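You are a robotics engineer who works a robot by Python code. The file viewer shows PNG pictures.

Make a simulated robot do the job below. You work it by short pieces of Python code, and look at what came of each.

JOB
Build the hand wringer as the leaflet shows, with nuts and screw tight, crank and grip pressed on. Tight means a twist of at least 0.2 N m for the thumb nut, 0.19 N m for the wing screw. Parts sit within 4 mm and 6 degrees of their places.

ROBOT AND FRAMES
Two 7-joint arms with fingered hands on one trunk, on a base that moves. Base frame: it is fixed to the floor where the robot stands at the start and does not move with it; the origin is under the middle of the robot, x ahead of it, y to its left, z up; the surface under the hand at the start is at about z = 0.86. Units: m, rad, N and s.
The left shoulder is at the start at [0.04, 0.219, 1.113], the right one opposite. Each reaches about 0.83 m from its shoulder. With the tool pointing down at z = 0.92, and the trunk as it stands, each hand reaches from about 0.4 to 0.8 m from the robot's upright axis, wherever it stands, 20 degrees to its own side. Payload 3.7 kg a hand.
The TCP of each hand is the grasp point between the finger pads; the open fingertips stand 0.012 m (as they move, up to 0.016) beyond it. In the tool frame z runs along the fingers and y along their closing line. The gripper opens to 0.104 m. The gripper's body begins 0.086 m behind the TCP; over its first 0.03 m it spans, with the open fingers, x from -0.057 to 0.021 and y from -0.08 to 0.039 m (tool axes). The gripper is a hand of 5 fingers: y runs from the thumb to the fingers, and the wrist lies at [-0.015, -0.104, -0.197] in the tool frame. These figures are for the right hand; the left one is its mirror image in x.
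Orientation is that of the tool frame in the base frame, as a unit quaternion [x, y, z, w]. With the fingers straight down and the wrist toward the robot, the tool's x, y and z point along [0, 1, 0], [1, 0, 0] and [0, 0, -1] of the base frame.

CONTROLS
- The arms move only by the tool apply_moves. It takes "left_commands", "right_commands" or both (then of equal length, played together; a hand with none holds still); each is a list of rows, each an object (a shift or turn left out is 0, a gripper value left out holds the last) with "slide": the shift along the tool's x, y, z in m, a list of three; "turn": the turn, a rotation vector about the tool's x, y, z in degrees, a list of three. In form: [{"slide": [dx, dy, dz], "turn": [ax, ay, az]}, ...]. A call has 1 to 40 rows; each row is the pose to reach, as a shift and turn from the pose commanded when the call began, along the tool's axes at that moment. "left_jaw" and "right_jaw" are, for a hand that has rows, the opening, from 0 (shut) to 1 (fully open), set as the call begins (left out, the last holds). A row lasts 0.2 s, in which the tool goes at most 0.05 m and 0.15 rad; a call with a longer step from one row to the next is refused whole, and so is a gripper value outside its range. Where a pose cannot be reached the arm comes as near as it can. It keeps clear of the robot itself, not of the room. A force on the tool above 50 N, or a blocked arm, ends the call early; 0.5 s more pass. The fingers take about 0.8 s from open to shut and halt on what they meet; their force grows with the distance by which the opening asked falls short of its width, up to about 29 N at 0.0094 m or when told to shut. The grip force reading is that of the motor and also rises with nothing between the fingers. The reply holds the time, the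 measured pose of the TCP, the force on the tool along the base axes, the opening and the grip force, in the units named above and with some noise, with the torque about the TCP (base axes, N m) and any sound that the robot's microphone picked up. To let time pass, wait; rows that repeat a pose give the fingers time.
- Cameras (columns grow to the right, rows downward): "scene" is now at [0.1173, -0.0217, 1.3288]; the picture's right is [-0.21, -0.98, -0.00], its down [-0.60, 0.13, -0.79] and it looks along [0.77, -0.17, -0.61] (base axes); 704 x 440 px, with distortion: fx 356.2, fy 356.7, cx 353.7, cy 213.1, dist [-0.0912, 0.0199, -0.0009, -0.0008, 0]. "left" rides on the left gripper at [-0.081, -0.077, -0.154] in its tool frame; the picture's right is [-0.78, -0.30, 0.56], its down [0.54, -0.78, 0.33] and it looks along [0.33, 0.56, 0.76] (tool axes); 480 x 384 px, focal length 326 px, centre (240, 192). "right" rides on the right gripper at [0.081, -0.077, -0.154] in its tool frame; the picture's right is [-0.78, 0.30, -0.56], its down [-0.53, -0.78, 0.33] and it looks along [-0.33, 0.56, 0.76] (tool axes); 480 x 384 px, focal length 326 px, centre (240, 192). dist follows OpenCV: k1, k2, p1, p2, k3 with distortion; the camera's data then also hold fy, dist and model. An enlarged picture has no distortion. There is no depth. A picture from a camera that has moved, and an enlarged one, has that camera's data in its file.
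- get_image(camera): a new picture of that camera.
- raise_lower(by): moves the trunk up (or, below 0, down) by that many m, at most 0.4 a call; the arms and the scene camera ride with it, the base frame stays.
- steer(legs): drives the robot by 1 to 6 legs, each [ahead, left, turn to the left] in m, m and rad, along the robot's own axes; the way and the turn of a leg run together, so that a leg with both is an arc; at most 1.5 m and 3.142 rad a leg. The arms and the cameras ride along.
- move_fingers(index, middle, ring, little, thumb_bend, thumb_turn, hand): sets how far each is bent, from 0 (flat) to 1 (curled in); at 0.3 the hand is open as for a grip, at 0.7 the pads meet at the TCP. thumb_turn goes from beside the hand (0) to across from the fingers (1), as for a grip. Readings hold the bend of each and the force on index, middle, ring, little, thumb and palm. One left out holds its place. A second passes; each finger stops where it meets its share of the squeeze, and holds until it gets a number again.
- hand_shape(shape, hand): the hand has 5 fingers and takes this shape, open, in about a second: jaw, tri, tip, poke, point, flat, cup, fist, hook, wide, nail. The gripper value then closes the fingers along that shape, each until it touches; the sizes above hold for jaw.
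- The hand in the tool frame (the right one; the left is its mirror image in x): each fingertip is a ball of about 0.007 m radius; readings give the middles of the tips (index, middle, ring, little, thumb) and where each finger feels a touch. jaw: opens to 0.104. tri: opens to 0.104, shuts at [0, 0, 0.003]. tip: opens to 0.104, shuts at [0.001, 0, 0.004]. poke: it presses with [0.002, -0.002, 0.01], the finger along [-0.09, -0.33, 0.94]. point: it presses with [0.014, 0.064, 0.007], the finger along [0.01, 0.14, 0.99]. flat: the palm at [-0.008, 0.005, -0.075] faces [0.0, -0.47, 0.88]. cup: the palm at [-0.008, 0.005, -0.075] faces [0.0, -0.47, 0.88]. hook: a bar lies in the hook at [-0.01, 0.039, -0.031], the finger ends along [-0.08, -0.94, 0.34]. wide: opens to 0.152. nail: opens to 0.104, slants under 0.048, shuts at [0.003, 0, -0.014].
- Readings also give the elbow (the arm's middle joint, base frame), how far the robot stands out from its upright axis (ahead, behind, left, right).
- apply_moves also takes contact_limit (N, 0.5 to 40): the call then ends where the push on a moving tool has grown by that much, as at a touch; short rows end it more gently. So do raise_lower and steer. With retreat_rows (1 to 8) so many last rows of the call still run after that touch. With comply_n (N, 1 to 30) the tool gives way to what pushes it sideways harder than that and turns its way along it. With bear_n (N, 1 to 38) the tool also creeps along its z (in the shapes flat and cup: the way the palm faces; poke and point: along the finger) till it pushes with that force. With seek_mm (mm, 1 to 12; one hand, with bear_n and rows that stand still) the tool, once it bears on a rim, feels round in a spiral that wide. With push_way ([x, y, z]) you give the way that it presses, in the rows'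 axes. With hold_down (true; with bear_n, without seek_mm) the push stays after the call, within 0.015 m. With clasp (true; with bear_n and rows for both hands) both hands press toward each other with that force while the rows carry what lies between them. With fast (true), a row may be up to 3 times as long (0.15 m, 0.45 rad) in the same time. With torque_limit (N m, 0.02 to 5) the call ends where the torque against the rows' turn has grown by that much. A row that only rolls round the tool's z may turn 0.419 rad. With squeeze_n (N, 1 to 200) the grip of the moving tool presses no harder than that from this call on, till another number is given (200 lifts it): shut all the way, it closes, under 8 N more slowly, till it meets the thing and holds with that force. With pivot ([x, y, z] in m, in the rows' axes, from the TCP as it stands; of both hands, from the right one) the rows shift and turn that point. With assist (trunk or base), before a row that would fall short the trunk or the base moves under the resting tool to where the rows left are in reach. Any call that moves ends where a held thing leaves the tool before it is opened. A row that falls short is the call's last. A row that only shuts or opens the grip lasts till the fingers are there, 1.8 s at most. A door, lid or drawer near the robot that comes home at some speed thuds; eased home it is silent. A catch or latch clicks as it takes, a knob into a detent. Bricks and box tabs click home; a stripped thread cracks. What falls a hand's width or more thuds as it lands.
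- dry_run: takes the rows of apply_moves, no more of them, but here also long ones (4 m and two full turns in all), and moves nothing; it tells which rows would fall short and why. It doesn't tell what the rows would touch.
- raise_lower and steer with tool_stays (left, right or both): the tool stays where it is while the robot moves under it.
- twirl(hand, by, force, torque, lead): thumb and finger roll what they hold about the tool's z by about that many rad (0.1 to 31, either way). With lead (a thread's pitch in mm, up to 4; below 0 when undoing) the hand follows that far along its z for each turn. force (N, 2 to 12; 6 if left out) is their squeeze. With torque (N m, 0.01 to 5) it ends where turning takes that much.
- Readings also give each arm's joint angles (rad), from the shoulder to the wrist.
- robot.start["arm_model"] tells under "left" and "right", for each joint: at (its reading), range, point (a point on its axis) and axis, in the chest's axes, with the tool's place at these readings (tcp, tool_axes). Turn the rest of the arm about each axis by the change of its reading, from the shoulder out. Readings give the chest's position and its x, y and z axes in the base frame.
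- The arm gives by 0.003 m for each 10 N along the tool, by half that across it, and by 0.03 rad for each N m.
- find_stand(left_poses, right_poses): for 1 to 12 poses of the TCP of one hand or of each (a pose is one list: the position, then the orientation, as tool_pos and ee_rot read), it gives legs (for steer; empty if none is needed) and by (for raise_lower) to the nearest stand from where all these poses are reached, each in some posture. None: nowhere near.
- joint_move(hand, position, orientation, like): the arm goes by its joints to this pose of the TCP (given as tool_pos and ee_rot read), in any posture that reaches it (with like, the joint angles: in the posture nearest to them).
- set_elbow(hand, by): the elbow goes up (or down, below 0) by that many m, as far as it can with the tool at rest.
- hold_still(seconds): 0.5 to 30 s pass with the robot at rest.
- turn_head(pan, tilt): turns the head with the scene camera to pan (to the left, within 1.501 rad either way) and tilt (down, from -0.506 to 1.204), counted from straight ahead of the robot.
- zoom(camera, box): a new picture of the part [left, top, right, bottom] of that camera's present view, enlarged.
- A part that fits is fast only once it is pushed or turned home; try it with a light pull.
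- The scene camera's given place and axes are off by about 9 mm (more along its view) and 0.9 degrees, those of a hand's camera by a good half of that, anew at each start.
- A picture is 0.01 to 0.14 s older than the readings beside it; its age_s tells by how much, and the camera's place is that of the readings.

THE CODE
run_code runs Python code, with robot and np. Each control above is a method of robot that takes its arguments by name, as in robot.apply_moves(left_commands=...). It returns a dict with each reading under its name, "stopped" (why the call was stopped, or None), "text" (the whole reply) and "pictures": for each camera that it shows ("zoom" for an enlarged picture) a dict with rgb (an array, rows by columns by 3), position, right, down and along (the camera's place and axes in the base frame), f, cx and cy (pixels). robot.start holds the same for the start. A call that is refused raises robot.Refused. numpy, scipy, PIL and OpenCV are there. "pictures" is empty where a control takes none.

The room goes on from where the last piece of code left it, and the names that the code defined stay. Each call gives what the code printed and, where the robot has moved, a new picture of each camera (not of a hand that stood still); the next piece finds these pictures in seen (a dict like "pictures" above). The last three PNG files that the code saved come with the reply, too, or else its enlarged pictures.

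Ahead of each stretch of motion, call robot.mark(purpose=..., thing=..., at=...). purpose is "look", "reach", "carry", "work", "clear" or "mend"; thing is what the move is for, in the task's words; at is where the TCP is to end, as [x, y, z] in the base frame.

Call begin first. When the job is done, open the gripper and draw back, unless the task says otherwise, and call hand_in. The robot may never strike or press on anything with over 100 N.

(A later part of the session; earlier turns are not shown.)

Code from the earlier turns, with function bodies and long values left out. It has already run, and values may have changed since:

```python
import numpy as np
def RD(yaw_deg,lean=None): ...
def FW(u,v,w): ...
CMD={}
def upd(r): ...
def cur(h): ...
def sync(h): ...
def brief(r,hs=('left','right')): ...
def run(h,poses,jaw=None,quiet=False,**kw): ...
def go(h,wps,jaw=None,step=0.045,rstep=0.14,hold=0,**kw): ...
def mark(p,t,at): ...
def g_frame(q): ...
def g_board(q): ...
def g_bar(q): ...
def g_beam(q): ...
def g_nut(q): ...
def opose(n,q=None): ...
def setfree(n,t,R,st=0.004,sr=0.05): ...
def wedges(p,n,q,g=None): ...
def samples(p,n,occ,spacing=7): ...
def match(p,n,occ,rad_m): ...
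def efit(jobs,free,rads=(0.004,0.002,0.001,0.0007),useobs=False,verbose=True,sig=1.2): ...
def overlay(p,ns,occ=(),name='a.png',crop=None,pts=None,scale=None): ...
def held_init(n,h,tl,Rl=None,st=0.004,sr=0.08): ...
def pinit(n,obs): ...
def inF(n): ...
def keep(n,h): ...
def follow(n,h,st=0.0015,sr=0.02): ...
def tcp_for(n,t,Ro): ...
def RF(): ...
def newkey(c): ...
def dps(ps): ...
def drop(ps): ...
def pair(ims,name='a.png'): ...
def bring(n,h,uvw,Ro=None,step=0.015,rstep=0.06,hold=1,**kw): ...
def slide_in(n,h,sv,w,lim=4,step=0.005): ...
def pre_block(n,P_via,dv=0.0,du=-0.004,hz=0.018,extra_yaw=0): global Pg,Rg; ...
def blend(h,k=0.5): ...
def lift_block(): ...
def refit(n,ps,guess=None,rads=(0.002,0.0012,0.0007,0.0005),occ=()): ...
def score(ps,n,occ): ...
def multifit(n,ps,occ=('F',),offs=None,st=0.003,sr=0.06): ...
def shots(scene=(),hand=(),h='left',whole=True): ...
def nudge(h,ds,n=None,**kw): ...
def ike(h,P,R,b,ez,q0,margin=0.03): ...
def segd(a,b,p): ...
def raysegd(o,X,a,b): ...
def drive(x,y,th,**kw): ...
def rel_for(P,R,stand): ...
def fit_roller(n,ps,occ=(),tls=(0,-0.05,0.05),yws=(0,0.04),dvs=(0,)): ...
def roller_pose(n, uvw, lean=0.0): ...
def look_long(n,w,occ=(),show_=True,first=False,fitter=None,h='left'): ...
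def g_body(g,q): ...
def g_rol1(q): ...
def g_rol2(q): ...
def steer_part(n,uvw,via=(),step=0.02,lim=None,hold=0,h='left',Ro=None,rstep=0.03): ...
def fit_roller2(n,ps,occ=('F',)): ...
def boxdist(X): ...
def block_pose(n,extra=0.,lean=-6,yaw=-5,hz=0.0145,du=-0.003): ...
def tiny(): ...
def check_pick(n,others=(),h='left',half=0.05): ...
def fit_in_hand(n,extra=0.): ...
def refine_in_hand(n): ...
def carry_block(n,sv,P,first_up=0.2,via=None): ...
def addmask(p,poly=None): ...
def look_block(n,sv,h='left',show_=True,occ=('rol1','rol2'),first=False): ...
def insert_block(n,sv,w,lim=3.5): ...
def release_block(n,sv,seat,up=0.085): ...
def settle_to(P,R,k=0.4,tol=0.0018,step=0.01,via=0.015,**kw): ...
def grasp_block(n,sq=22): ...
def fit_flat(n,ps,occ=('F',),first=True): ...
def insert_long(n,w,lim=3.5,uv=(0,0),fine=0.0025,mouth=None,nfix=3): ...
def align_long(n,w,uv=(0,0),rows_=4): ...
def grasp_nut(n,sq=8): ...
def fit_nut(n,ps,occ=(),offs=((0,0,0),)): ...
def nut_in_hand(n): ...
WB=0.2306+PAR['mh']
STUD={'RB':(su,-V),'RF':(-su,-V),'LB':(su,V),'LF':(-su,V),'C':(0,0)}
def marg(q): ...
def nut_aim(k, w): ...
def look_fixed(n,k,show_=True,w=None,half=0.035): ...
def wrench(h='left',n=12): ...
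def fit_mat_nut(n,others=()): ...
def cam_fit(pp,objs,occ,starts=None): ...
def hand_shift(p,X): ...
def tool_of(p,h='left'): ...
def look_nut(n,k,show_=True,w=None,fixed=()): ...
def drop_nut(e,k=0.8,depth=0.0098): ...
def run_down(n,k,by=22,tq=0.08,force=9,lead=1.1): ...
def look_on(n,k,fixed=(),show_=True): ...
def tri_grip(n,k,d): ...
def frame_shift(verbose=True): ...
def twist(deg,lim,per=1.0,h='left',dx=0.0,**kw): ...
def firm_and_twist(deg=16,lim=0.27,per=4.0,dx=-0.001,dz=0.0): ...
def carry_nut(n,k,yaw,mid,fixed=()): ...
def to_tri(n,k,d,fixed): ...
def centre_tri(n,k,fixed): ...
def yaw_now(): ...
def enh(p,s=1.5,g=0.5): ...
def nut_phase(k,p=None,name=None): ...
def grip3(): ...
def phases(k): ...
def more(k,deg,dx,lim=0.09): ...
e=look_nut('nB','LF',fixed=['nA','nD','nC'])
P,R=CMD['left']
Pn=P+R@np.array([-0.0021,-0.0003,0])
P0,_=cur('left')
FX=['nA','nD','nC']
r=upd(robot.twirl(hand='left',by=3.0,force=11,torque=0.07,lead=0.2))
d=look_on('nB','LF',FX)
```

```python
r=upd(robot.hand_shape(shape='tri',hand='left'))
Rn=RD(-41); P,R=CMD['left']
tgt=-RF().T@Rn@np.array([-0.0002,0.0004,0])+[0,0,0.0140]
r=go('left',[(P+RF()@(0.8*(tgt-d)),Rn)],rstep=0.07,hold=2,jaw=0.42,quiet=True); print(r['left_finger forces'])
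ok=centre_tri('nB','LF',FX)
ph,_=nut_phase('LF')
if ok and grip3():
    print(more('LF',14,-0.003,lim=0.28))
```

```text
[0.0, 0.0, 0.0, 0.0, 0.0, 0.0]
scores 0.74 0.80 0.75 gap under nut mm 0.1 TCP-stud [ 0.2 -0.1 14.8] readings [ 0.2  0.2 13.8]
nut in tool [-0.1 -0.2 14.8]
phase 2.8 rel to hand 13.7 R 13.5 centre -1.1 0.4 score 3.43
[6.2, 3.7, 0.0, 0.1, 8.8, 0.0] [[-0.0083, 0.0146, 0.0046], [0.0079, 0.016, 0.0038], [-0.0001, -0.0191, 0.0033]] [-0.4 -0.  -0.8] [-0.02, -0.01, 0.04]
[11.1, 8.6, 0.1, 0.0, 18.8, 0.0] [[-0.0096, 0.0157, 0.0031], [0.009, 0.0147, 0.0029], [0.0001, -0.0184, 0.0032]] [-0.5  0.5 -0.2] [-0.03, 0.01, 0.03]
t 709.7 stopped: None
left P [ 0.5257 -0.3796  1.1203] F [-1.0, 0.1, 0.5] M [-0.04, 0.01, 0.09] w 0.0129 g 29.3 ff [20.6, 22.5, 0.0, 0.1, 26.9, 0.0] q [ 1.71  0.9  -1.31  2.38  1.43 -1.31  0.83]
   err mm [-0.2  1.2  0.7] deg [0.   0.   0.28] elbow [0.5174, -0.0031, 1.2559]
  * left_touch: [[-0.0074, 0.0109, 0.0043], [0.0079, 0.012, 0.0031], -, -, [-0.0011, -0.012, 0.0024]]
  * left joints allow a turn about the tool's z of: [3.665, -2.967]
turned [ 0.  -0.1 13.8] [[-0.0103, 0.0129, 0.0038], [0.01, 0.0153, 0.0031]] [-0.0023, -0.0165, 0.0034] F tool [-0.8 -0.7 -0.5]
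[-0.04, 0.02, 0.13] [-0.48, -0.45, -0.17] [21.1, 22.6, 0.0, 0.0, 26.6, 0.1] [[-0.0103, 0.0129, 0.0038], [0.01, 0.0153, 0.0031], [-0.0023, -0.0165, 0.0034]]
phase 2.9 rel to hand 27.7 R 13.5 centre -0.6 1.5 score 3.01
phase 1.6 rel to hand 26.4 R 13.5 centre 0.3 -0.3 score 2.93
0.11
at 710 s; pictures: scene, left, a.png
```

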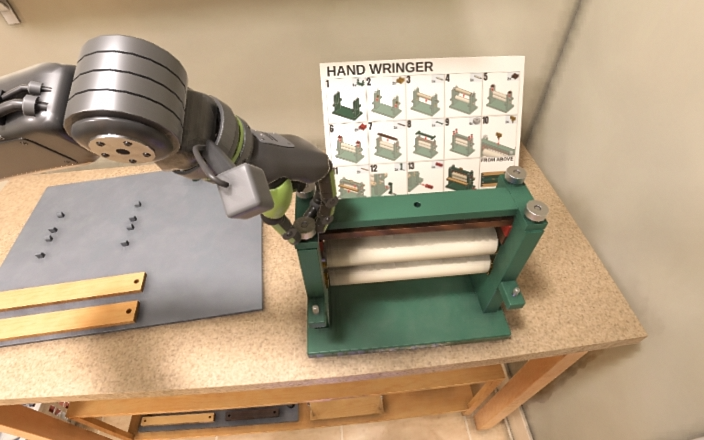

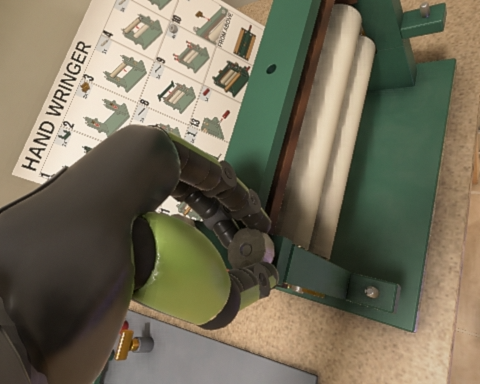

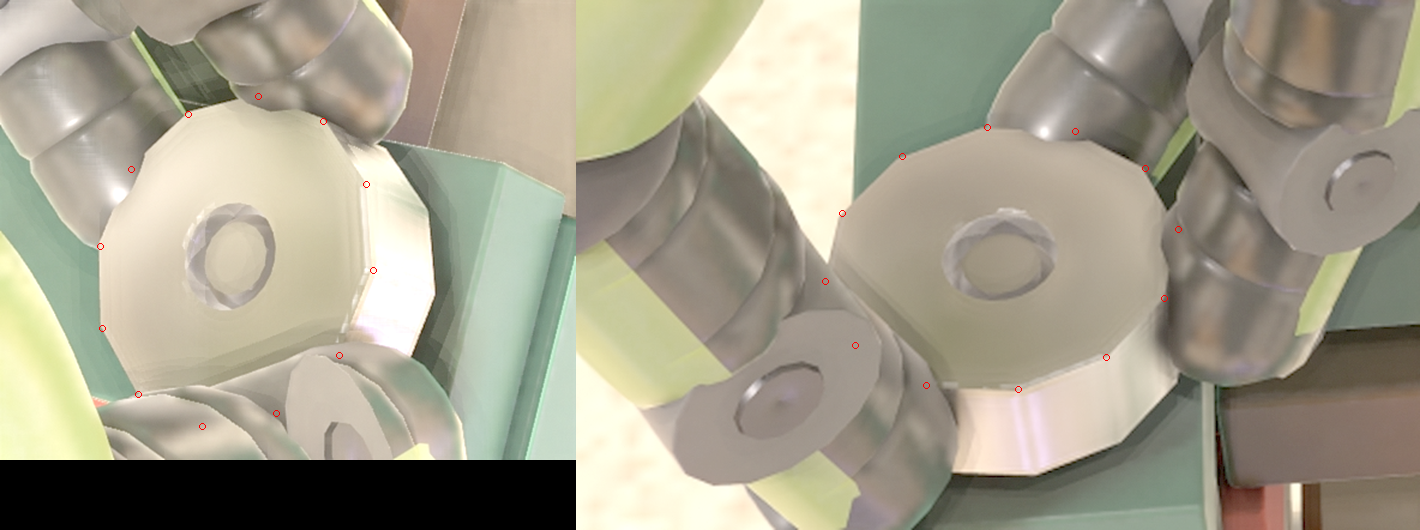

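```python
P,R=CMD['left']; Rn=RD(-46)
r=run('left',[(P,R)],jaw=0.40,quiet=True)
Pn=P+R@np.array([0.0032,0,0.0008])
r=go('left',[(Pn,Rn)],rstep=0.07,hold=2,quiet=True)
def centre_tri(n,k,fixed,x0=-0.0003):
    R=CMD['left'][1]; tgt=-RF().T@R@np.array([x0,0.0002,0])+[0,0,0.0136]
    for it in range(3):
        d=look_on(n,k,fixed); t=-cur('left')[1].T@RF()@d; print('nut in tool',np.round(t*1000,1))
        if abs(t[0]-x0)<0.0008 and abs(t[1]-0.0002)<0.0016: return True
        if it==2: return False
        c=0.7*(tgt-d); r=nudge('left',[c,c],quiet=True)
ok=centre_tri('nB','LF',FX,-0.0008)
ph,_=nut_phase('LF')
if ok and grip3():
    print(more('LF',5,-0.003,lim=0.28))
```

```text
scores 0.77 0.74 0.75 gap under nut mm 0.1 TCP-stud [ 1.1  0.2 14. ] readings [ 1.6  0.4 13.5]
nut in tool [-0.9 -0.7 14. ]
phase 3.0 rel to hand 18.8 R 13.6 centre -1.0 -0.5 score 3.45
[4.6, 3.2, 0.0, 0.1, 7.3, 0.0] [[-0.0097, 0.0164, 0.0042], [0.0093, 0.0153, 0.0035], [0.0004, -0.0187, 0.0024]] [ 0.7 -0.  -0.6] [-0.03, -0.01, -0.01]
[10.4, 8.0, 0.0, 0.0, 19.5, 0.0] [[-0.0094, 0.0149, 0.0041], [0.0102, 0.0126, 0.0037], [-0.0002, -0.0177, 0.0027]] [-0.2 -1.1 -0.7] [-0.03, -0.03, -0.01]
t 716.6 stopped: None
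left P [ 0.5297 -0.3786  1.1197] F [5.7, 4.1, 1.9] M [0.04, 0.01, 0.19] w 0.0151 g 28.7 ff [14.4, 18.3, 0.0, 0.1, 28.3, 0.0] q [ 1.72  0.88 -1.33  2.39  1.38 -1.35  0.93]
   err mm [3.3 2.4 0.9] deg [ 0.29 -0.14  0.62] elbow [0.5174, -0.0083, 1.2635]
  * left_touch: [[-0.0093, 0.0114, 0.0036], [0.0063, 0.01, 0.0025], -, -, [-0.0014, -0.0143, 0.0031]]
  * left joints allow a turn about the tool's z of: [3.84, -2.793]
turned [0.2 0.2 4.4] [[-0.0103, 0.0138, 0.0039], [0.0084, 0.0128, 0.0031]] [-0.0008, -0.0188, 0.0025] F tool [ 7.   0.5 -1.9]
[0.0, 0.01, 0.13] [5.27, 4.43, 1.49] [14.4, 18.6, 0.0, 0.1, 28.6, 0.0] [[-0.0103, 0.0138, 0.0039], [0.0084, 0.0128, 0.0031], [-0.0026, -0.0182, 0.0031]]
phase 2.0 rel to hand 22.3 R 13.4 centre -0.3 1.2 score 3.17
phase 1.9 rel to hand 22.3 R 13.4 centre 0.2 -0.1 score 3.10
0.16
at 717 s; pictures: scene, left, a.png
```

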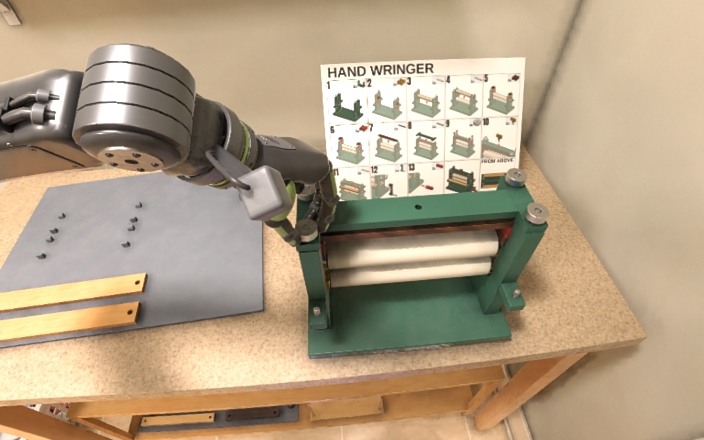

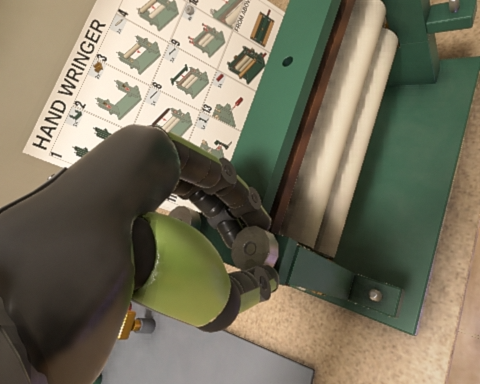

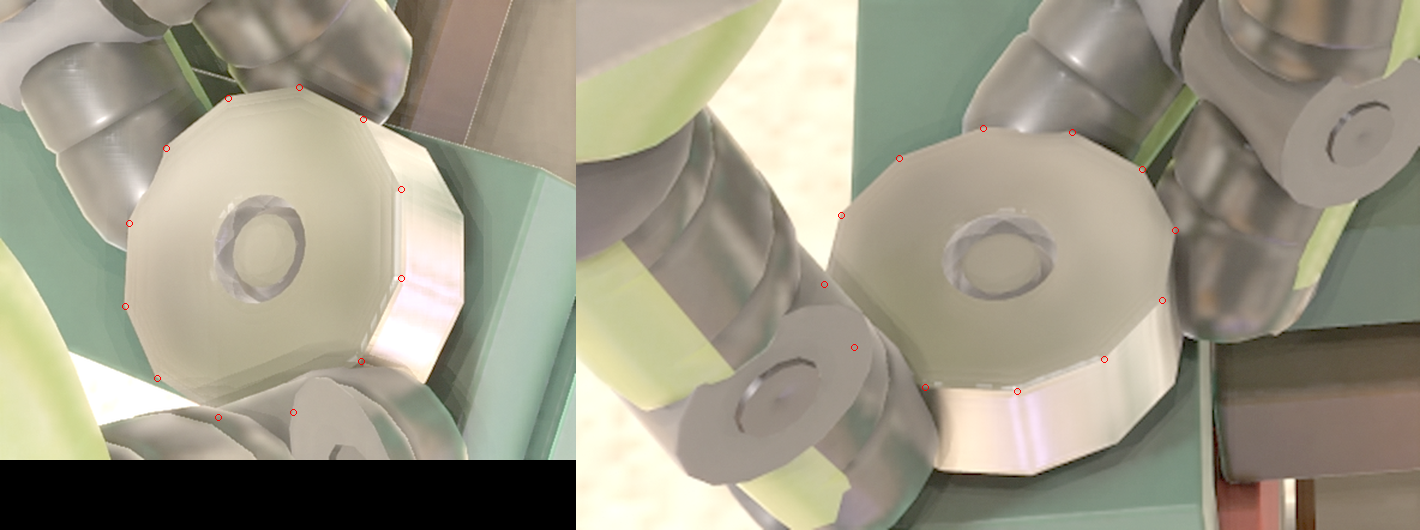

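```python
print(more('LF',8,-0.0017,lim=0.16))
```

```text
t 718.7 stopped: None
left P [ 0.5296 -0.3794  1.1202] F [5.0, 6.1, 1.7] M [0.03, -0.04, 0.21] w 0.0143 g 28.9 ff [13.4, 16.7, 0.1, 0.0, 27.7, 0.1] q [ 1.69  0.91 -1.31  2.36  1.44 -1.28  0.75]
   err mm [4.5 2.7 1.4] deg [ 0.31 -0.27  0.69] elbow [0.514, 0.0006, 1.2593]
  * left_touch: [[-0.0067, 0.0114, 0.0035], [0.0069, 0.0098, 0.0026], -, -, [-0.0016, -0.0138, 0.0036]]
  * left joints allow a turn about the tool's z of: [3.665, -2.967]
turned [-0.1  0.1  7.9] [[-0.0103, 0.0138, 0.0039], [0.01, 0.0127, 0.0019]] [-0.0026, -0.0182, 0.0031] F tool [ 7.5 -2.6 -1.6]
[0.02, -0.02, 0.14] [4.95, 5.7, 2.1] [12.8, 17.5, 0.0, 0.1, 27.5, 0.0] [[-0.0103, 0.0138, 0.0039], [0.01, 0.0127, 0.0019], [-0.0026, -0.0182, 0.0031]]
phase 28.6 rel to hand 27.1 R 13.5 centre -0.4 1.2 score 3.15
phase 28.5 rel to hand 26.9 R 13.5 centre 0.3 -0.2 score 3.32
0.175
at 719 s; pictures: scene, left, a.png
```

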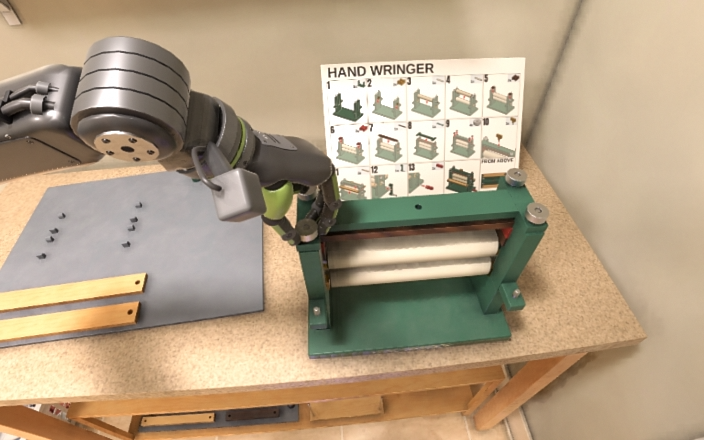

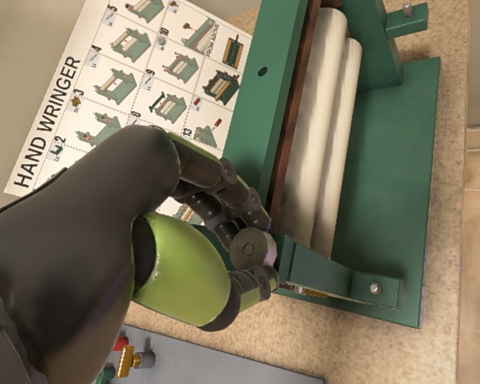

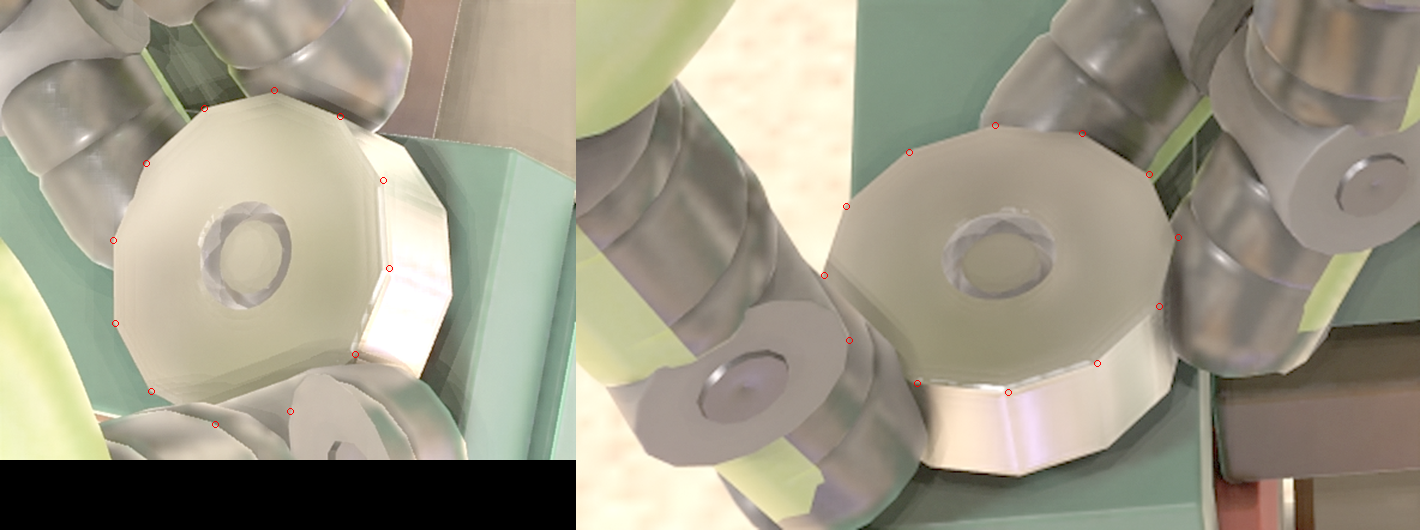

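```python
P,R=CMD['left']; Rn=RD(-41.5)
r=run('left',[(P+R@np.array([0.002,0,0]),R)],jaw=0.42,quiet=True)
Pn=P+R@np.array([0.0044,-0.001,0.0])
r=go('left',[(Pn,Rn)],rstep=0.08,hold=2,quiet=True)
def centre_tri(n,k,fixed,x0=-0.0003,y0=0.0005,ty=0.001):
    R=CMD['left'][1]; tgt=-RF().T@R@np.array([x0,y0,0])+[0,0,0.0136]
    for it in range(3):
        d=look_on(n,k,fixed); t=-cur('left')[1].T@RF()@d; print('nut in tool',np.round(t*1000,1))
        if abs(t[0]-x0)<0.0007 and abs(t[1]-y0)<ty: return True
        if it==2: return False
        c=0.7*(tgt-d); r=nudge('left',[c,c],quiet=True)
ok=centre_tri('nB','LF',FX,-0.0008)
ph,_=nut_phase('LF')
if ok and grip3():
    r=twist(14,0.28,per=2.0,dx=-0.002); phases('LF')
```

```text
scores 0.84 0.76 0.75 gap under nut mm 0.1 TCP-stud [-0.1  0.5 13.4] readings [-1.   1.8 13. ]
nut in tool [-0.3  0.4 13.4]
phase 28.6 rel to hand 10.0 R 13.6 centre -0.1 1.5 score 3.45
[6.0, 3.5, 0.0, 0.0, 8.0, 0.1] [[-0.0088, 0.0157, 0.0051], [0.0091, 0.0151, 0.0034], [0.0002, -0.0192, 0.003]] [-1.5  1.7  0.5] [-0.05, 0.03, 0.01]
[12.3, 8.6, 0.1, 0.0, 20.2, 0.0] [[-0.0099, 0.0132, 0.0049], [0.0086, 0.0137, 0.0027], [-0.0001, -0.0181, 0.0034]] [-2.3  0.9 -0.5] [-0.05, 0.0, -0.03]
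t 726.9 stopped: None
left P [ 0.5283 -0.3807  1.1192] F [-2.4, -0.2, 1.4] M [-0.01, -0.12, -0.03] w 0.0130 g 23.7 ff [15.9, 9.1, 0.0, 0.0, 22.8, 0.1] q [ 1.7   0.91 -1.32  2.38  1.42 -1.29  0.81]
   err mm [ 1.3 -0.2  0.4] deg [-0.18 -0.18 -0.06] elbow [0.5152, 0.0002, 1.2575]
  * left_touch: [[-0.0036, 0.0117, 0.0042], [0.0078, 0.0093, 0.0036], -, -, [-0.0021, -0.0133, 0.002]]
  * left joints allow a turn about the tool's z of: [3.665, -2.967]
turned [-0.2  0.2 14. ] [[-0.0038, 0.0134, 0.0045], [0.0108, 0.0124, 0.0031]] [-0.0019, -0.0156, 0.001] F tool [-2.1 -1.2 -1.4]
phase 28.5 rel to hand 24.1 R 13.7 centre 0.6 0.8 score 3.08
phase 28.6 rel to hand 24.2 R 13.4 centre 0.2 -0.2 score 3.10
at 727 s; pictures: scene, a.png
```

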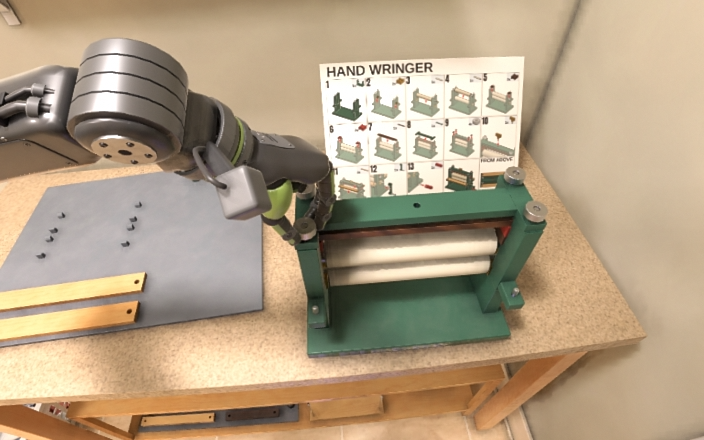

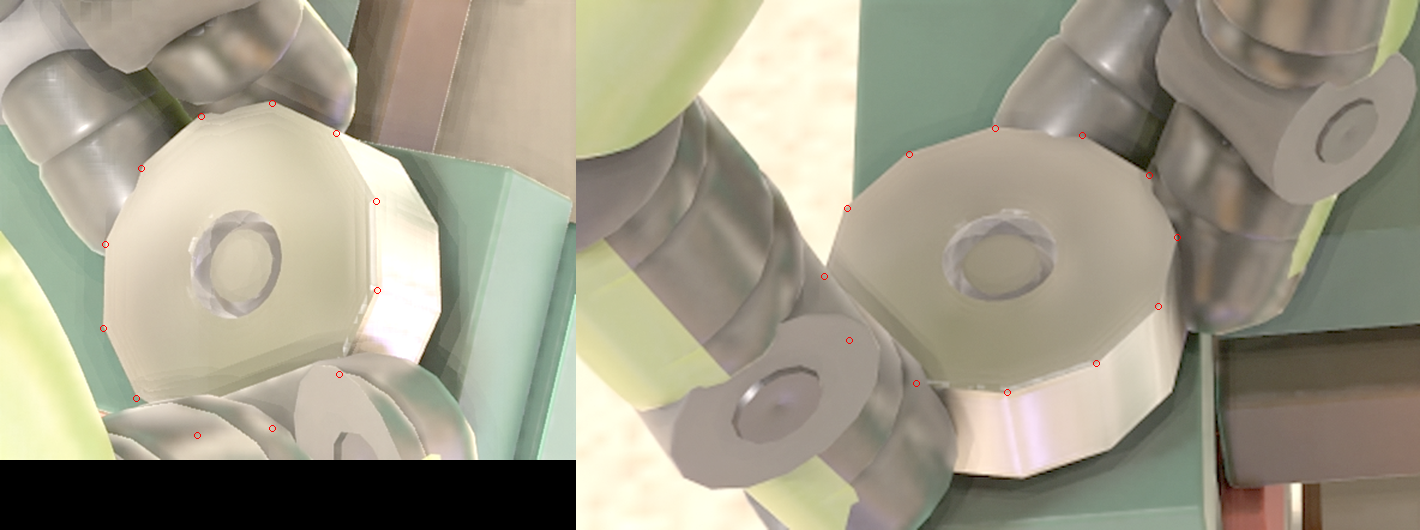

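```python
P,R=CMD['left']; Rn=RD(-44)
r=run('left',[(P+R@np.array([0.001,0,0]),R)],jaw=0.42,quiet=True)
Pn=P+R@np.array([0.0022,-0.0005,0.0])
r=go('left',[(Pn,Rn)],rstep=0.08,hold=2,quiet=True); print(np.array(r['left_fingertips'])[[0,1,4]].tolist())
ok=centre_tri('nB','LF',FX,-0.0006,0.0008)
ph,_=nut_phase('LF')
def grip1():
    r=run('left',[CMD['left']]*2,jaw=0.0,squeeze_n=200,quiet=True); ff=r['left_finger forces']; ft=np.array(r['left_fingertips']); print(r['left_gripper_force'],ff,ft[[0,1,4]].tolist(),np.round(cur('left')[1].T@r['left_contact_force'],1),r['left_moment'])
    return r
if ok: r=grip1()
phases('LF')
```

```text
[[-0.0088, 0.0289, 0.0038], [0.0091, 0.029, 0.0037], [0.0, -0.0298, 0.0028]]
scores 0.90 0.76 0.75 gap under nut mm 0.2 TCP-stud [-0.4  0.7 13.3] readings [-0.   2.3 12.4]
nut in tool [-0.3  0.8 13.3]
phase 28.9 rel to hand 13.0 R 13.6 centre -0.7 1.1 score 3.46
28.5 [15.5, 11.0, 0.0, 0.0, 26.0, 0.0] [[-0.0095, 0.014, 0.0034], [0.0103, 0.0125, 0.0034], [-0.0004, -0.0152, 0.002]] [-2.3 -0.7 -0.2] [-0.04, -0.04, -0.04]
phase 27.7 rel to hand 11.8 R 13.5 centre -1.5 0.9 score 3.00
phase 29.2 rel to hand 13.3 R 13.6 centre 0.1 -0.2 score 2.90
at 731 s; pictures: scene, left, a.png
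```

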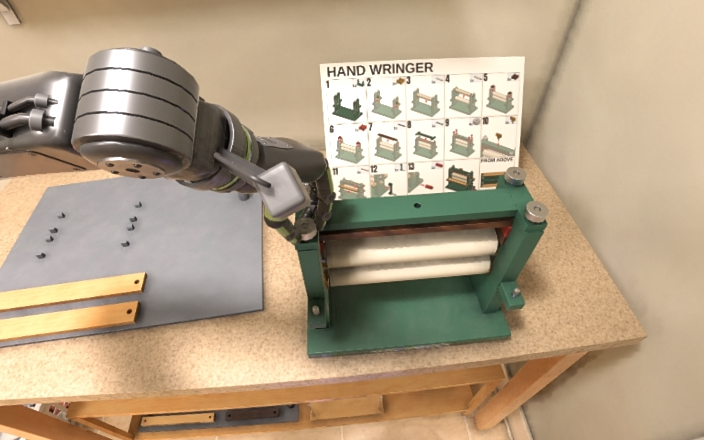

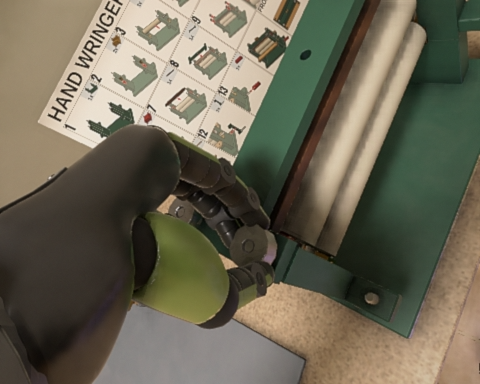

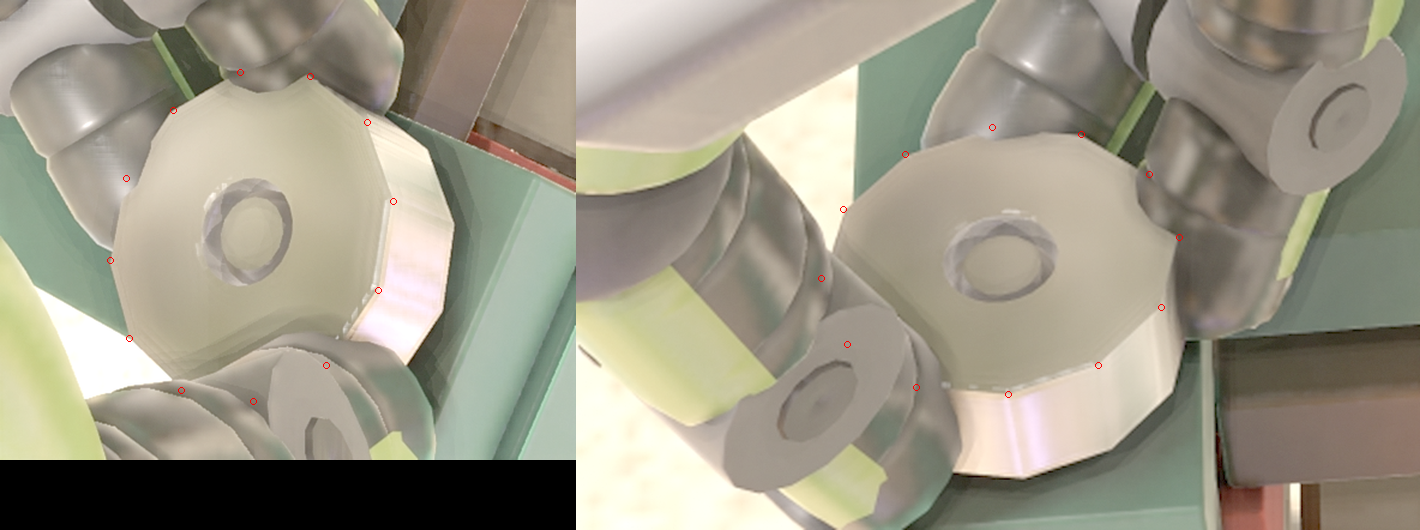

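```python
print(more('LF',12,-0.0035,lim=0.31))
```

```text
t 733.5 stopped: None
left P [ 0.5304 -0.3737  1.1211] F [5.4, 13.4, 4.6] M [0.0, 0.02, 0.01] w 0.0067 g 29.4 ff [17.6, 18.2, 0.0, 0.0, 26.2, 0.0] q [ 1.7   0.91 -1.31  2.38  1.42 -1.31  0.81]
   err mm [4.3 7.6 2.3] deg [ 0.06 -0.58  0.8 ] elbow [0.5161, 0.0001, 1.255]
  * left_touch: [[-0.0071, 0.0163, 0.0046], [0.0066, -0.0022, -0.0006], -, -, [0.0004, -0.0094, 0.0009]]
  * left joints allow a turn about the tool's z of: [3.665, -2.967]
turned [-0.4  0.3 11.1] [[-0.0088, 0.0168, 0.0049], [0.0098, -0.004, -0.0032]] [0.0008, -0.0104, 0.0015] F tool [12.1 -7.9 -4.5]
[-0.08, -0.09, 0.23] [5.78, 14.34, 4.55] [21.4, 5.3, 0.1, 0.0, 26.0, 0.1] [[-0.0066, 0.0162, 0.0049], [0.0098, -0.0031, -0.0025], [0.0023, -0.0104, 0.0018]]
phase 27.5 rel to hand 22.6 R 13.7 centre -0.4 0.4 score 2.61
phase 6.5 rel to hand 1.6 R 13.3 centre 0.0 -0.7 score 2.52
0.12000000000000001
at 734 s; pictures: scene, left, a.png
```

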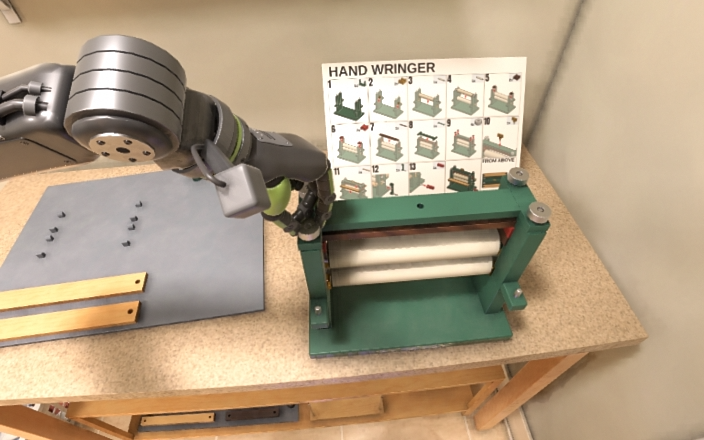

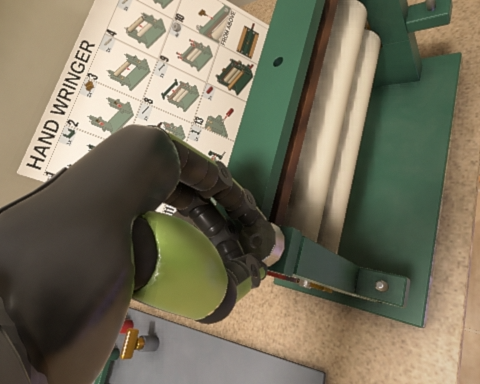

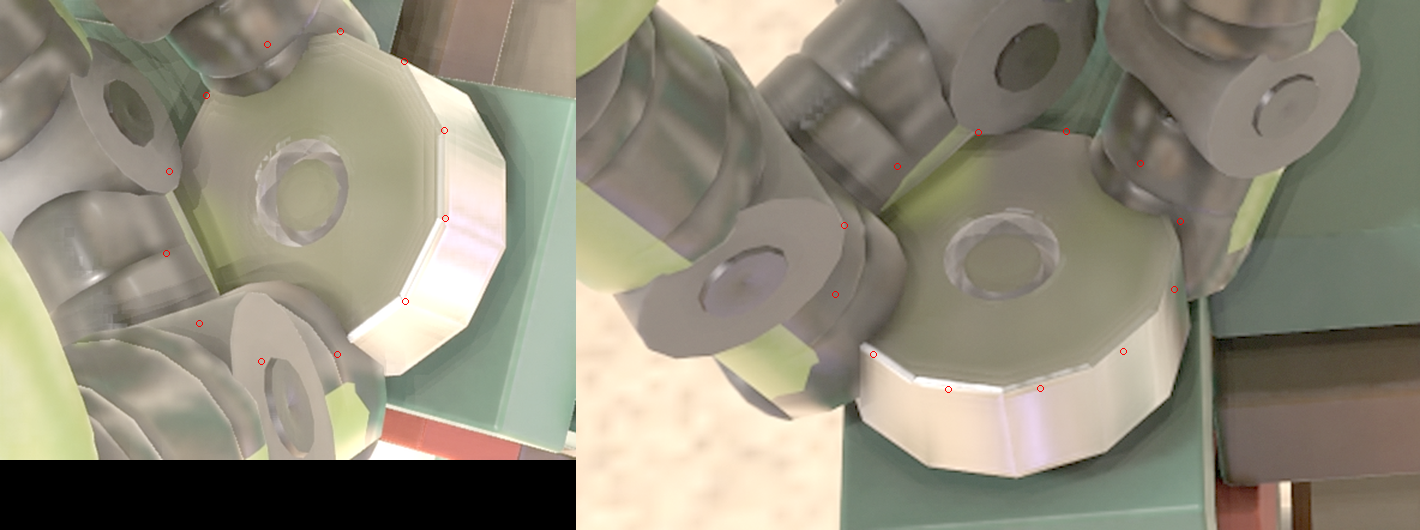

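```python
mark('mend','thumb nut',FW(*STUD['LF'],WB+0.014))
Pc0,Rc0=CMD['left']; P,R=cur('left'); Pn=Pc0+Rc0@np.array([0.0035,0,0])
r=run('left',[((P+Pn)/2,Rc0)]*3+[(Pn,Rc0)]*3,jaw=0.42); print(np.array(r['left_fingertips'])[[0,1,4]].tolist())
frame_shift()
d=look_on('nB','LF',FX,False); print('nut in tool',np.round(-cur('left')[1].T@RF()@d*1000,1)); phases('LF')
```

```text
t 735.5 stopped: None
left P [ 0.5306 -0.3783  1.1189] F [0.4, 0.1, 0.2] M [0.03, -0.04, 0.02] w 0.0438 g 0.1 ff [0.1, 0.1, 0.0, 0.0, 0.0, 0.0] q [ 1.7   0.92 -1.33  2.37  1.43 -1.28  0.79]
   err mm [1.6 1.1 0.1] deg [ 0.14 -0.08 -0.03] elbow [0.5122, 0.0007, 1.2606]
  * left_mean force: [0.19, 0.12, 1.94]
  * right_mean force: [0.28, -0.02, 0.02]
  * left joints allow a turn about the tool's z of: [3.665, -2.967]
[[-0.0091, 0.0287, 0.0041], [0.008, 0.0296, 0.0044], [-0.0001, -0.0298, 0.0027]]
scene correction at frame corners mm [[-0.2, 0.1, 0.4], [-0.1, 0.1, 0.5], [-0.1, 0.2, 0.4]]
scores 0.86 0.79 0.73 gap under nut mm 0.0 TCP-stud [ 0.8  0.9 12.8] readings [ 2.7  0.7 12.2]
nut in tool [-1.3  0.2 12.8]
phase 28.8 rel to hand 24.8 R 13.6 centre 0.9 -0.7 score 3.41
phase 26.8 rel to hand 22.8 R 13.6 centre 0.2 -0.1 score 3.43
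at 736 s; pictures: scene, left, b.png, a.png
```

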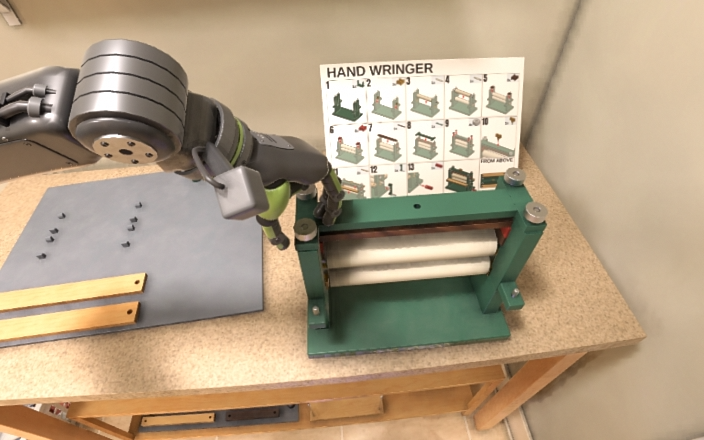

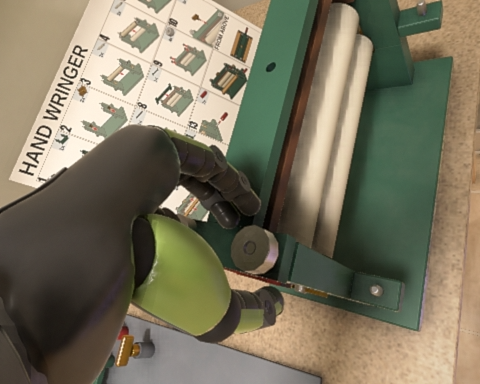

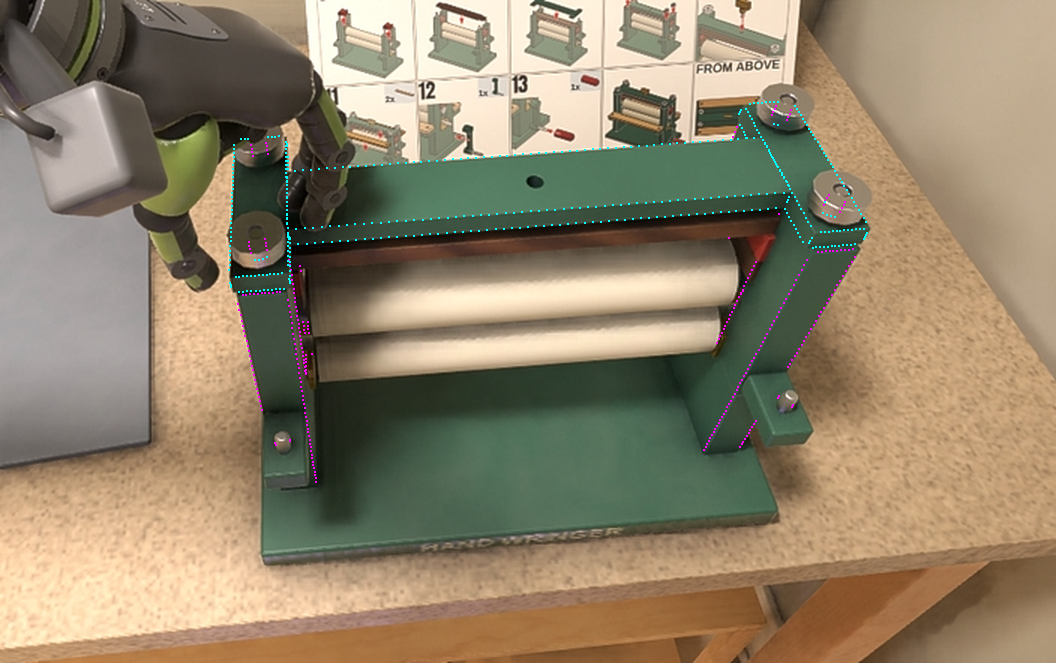

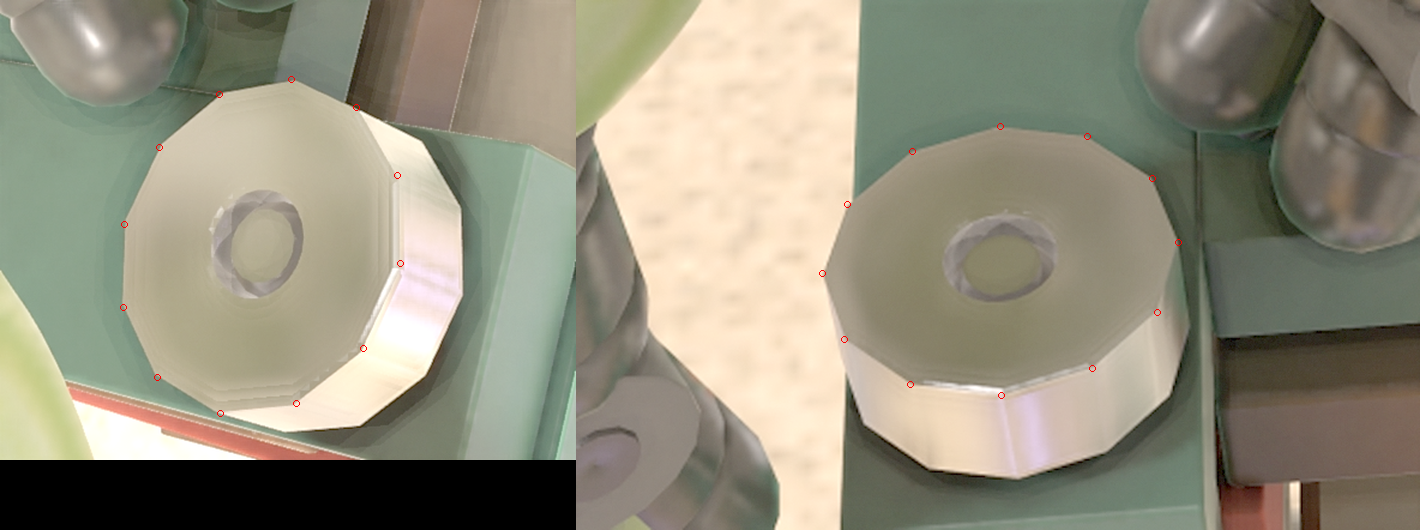

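```python
mark('work','thumb nut',FW(*STUD['LF'],WB+0.0145))
Rn=RD(-66); P,R=CMD['left']
tgt=-RF().T@Rn@np.array([-0.0036,0.0,0])+[0,0,0.0145]
r=go('left',[(P+RF()@(0.9*(tgt-d)),Rn)],rstep=0.06,hold=2,quiet=True); print(r['left_finger forces'],r['left_contact_force'])
d=look_on('nB','LF',FX,False); t=-cur('left')[1].T@RF()@d; print('nut in tool',np.round(t*1000,1), r['left_bend'])
if abs(t[0]+0.0036)<0.0012:
    r=upd(robot.move_fingers(hand='left',index=0.8,thumb_bend=0.8)); brief(r,('left',)); print(np.array(r['left_fingertips'])[[0,1,4]].tolist(),r['left_bend'],np.round(cur('left')[1].T@r['left_contact_force'],1))
phases('LF')
```

```text
[0.0, 0.0, 0.0, 0.0, 0.0, 0.1] [0.4, -0.6, -0.4]
scores 0.82 0.75 0.75 gap under nut mm 0.0 TCP-stud [ 2.7  0.9 13.7] readings [ 3.6 -0.3 13.6]
nut in tool [-2.8 -0.5 13.7] [0.53, 0.53, 0.95, 0.96, 0.54, 1.0]
t 737.7 stopped: None
left P [ 0.5302 -0.3748  1.1179] F [-3.3, 7.9, 0.1] M [0.03, 0.01, 0.05] w 0.0196 g 16.7 ff [12.2, 0.0, 0.0, 0.0, 21.2, 0.0] q [ 1.67  0.95 -1.31  2.32  1.53 -1.23  0.54]
   err mm [-0.9  4.  -2.5] deg [ 0.36 -0.04  0.49] elbow [0.5062, 0.0092, 1.253]
  * left_mean force: [-1.19, 4.16, -0.09]
  * left_touch: [[-0.0077, 0.0174, 0.0032], -, -, -, [-0.001, -0.008, 0.0027]]
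  * right_mean force: [0.19, 0.02, 0.2]
[[-0.0083, 0.021, 0.0038], [0.008, 0.0296, 0.0044], [-0.0016, -0.0125, 0.0025]] [0.6, 0.53, 0.95, 0.96, 0.67, 1.0] [ 0.3 -8.6 -0.1]
phase 27.4 rel to hand 2.9 R 13.5 centre -1.6 1.6 score 3.28
phase 27.3 rel to hand 2.8 R 13.5 centre 0.2 0.0 score 3.26
at 738 s; pictures: scene, left, a.png
```

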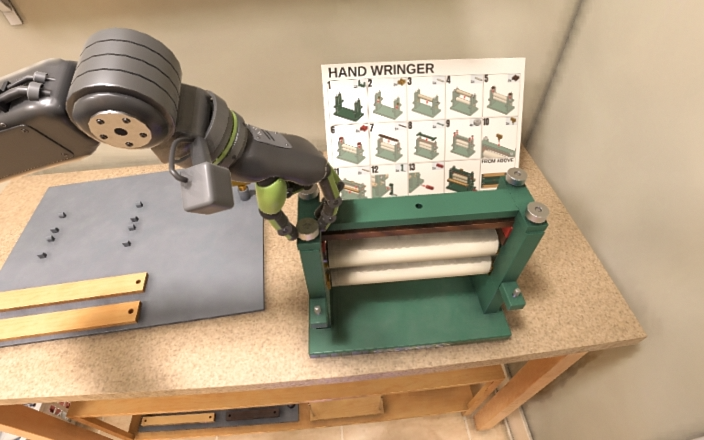

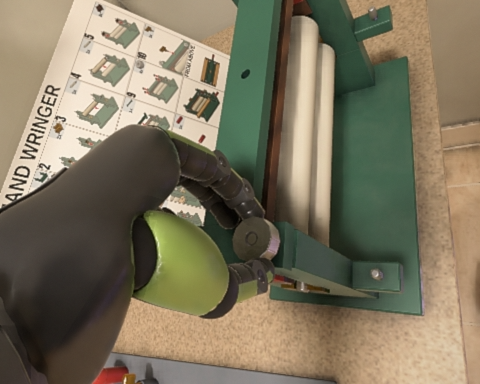

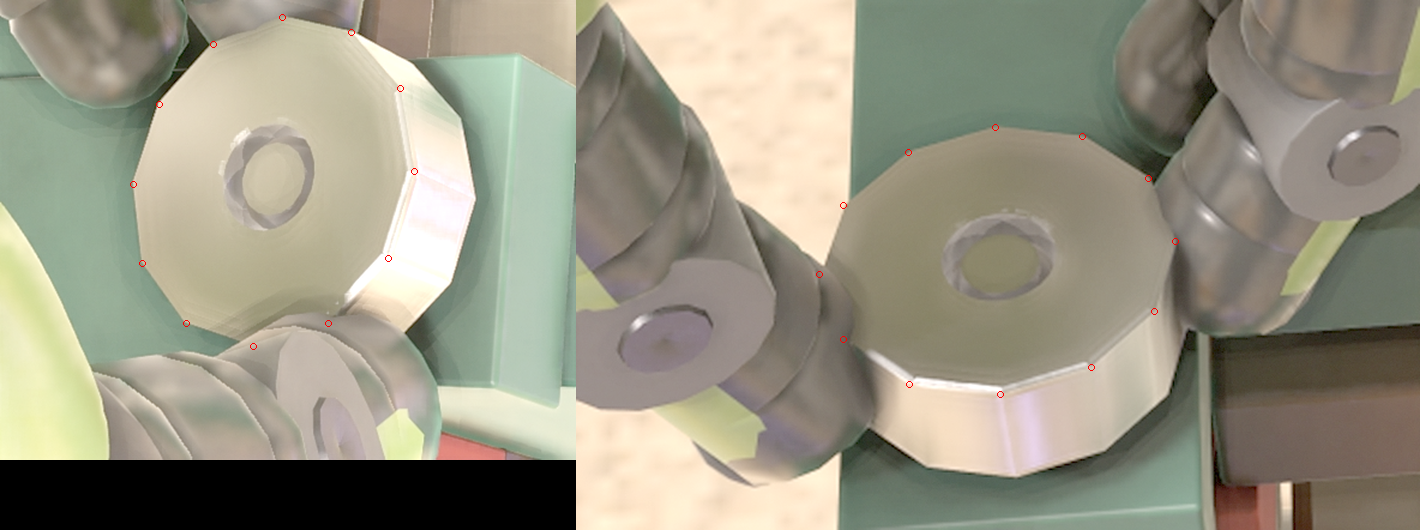

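```python
P,R=CMD['left']; Pn=P+R@np.array([0,-0.0052,-0.001])
r=run('left',[((P+Pn)/2,R),(Pn,R),(Pn,R),(Pn,R)]); print(np.array(r['left_fingertips'])[[0,1,4]].tolist(),r['left_bend'],np.round(cur('left')[1].T@r['left_contact_force'],1))
phases('LF')
```

```text
t 738.6 stopped: None
left P [ 0.5303 -0.3712  1.1194] F [-0.2, 3.0, -2.2] M [0.01, -0.01, 0.05] w 0.0196 g 16.4 ff [15.0, 0.0, 0.1, 0.0, 18.5, 0.0] q [ 1.67  0.96 -1.3   2.33  1.54 -1.23  0.53]
   err mm [ 1.3  2.9 -2. ] deg [ 0.47 -0.02  0.01] elbow [0.5031, 0.0124, 1.2521]
  * left_mean force: [-0.86, 3.28, -3.2]
  * left_touch: [[-0.0078, 0.0196, 0.0035], -, -, -, [-0.0027, -0.0051, 0.0032]]
  * right_mean force: [-0.1, -0.36, -0.15]
  * left joints allow a turn about the tool's z of: [3.491, -3.142]
[[-0.0091, 0.0242, 0.0024], [0.008, 0.0296, 0.0044], [-0.001, -0.01, 0.0039]] [0.58, 0.53, 0.95, 0.96, 0.68, 1.0] [ 1.  -2.8  2.2]
phase 27.7 rel to hand 3.6 R 13.5 centre 0.8 0.8 score 2.95
phase 27.8 rel to hand 3.8 R 13.5 centre 0.1 0.1 score 3.16
at 739 s; pictures: scene, a.png
```

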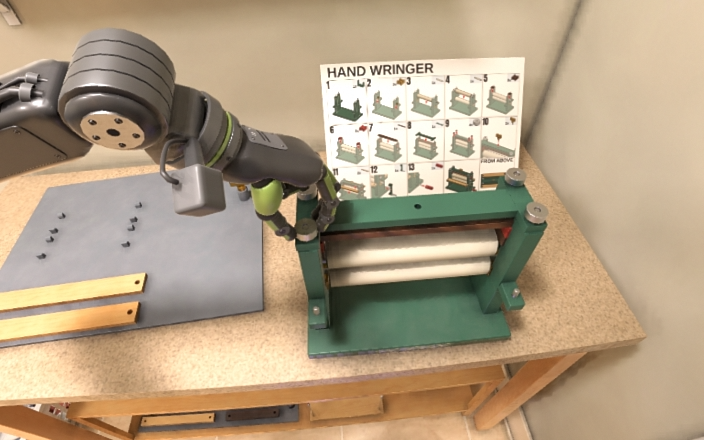

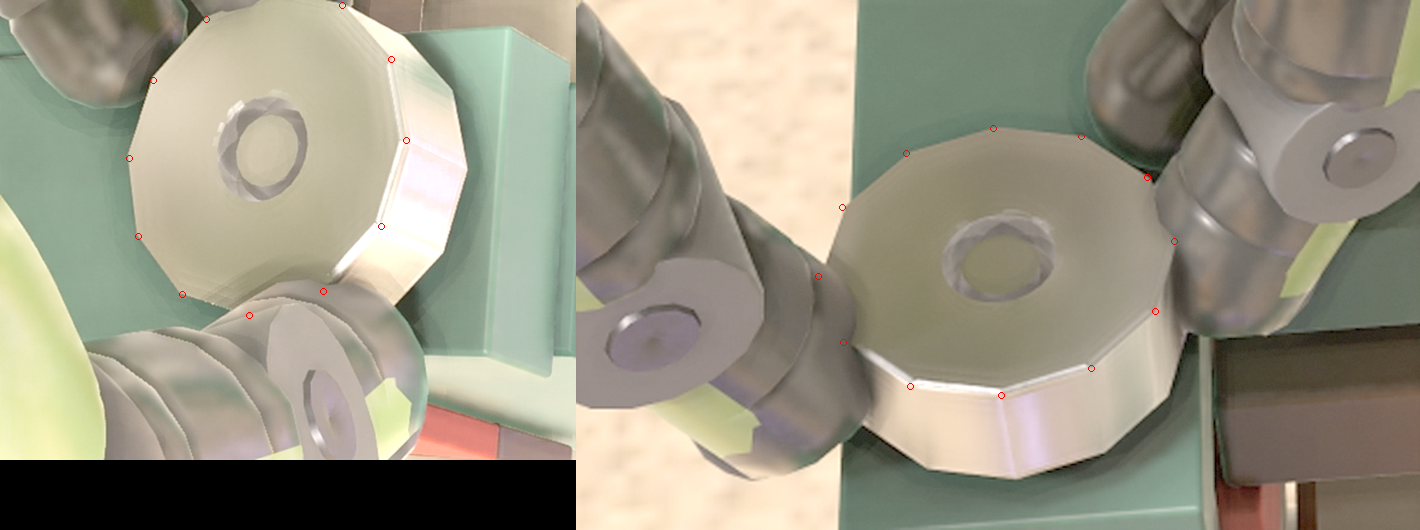

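```python
r=upd(robot.move_fingers(hand='left',index=0.95,thumb_bend=0.9)); brief(r,('left',)); print(np.array(r['left_fingertips'])[[0,1,4]].tolist(),r['left_bend'],np.round(cur('left')[1].T@r['left_contact_force'],1))
phases('LF')
```

```text
t 739.5 stopped: None
left P [ 0.5288 -0.3698  1.1213] F [-3.4, 5.5, 0.4] M [-0.1, 0.0, 0.0] w 0.0209 g 9.4 ff [6.4, 0.1, 0.0, 0.1, 12.9, 0.0] q [ 1.67  0.96 -1.3   2.33  1.55 -1.23  0.53]
   err mm [-0.2  4.3 -0.1] deg [ 0.36 -0.04  0.01] elbow [0.5064, 0.0118, 1.2491]
  * left_mean force: [-1.59, 5.24, -0.88]
  * left_touch: [[-0.0052, 0.0222, 0.0059], -, -, -, [-0.0009, -0.0044, 0.0023]]
  * right_mean force: [-0.14, 0.16, 0.08]
[[-0.0074, 0.0257, 0.0051], [0.008, 0.0296, 0.0044], [-0.0001, -0.0093, 0.0025]] [0.54, 0.53, 0.95, 0.96, 0.69, 1.0] [-0.9 -6.4 -0.4]
phase 29.1 rel to hand 5.1 R 13.6 centre -0.7 1.0 score 2.85
phase 28.6 rel to hand 4.6 R 13.6 centre 0.3 -0.1 score 3.17
at 740 s; pictures: scene, a.png
```

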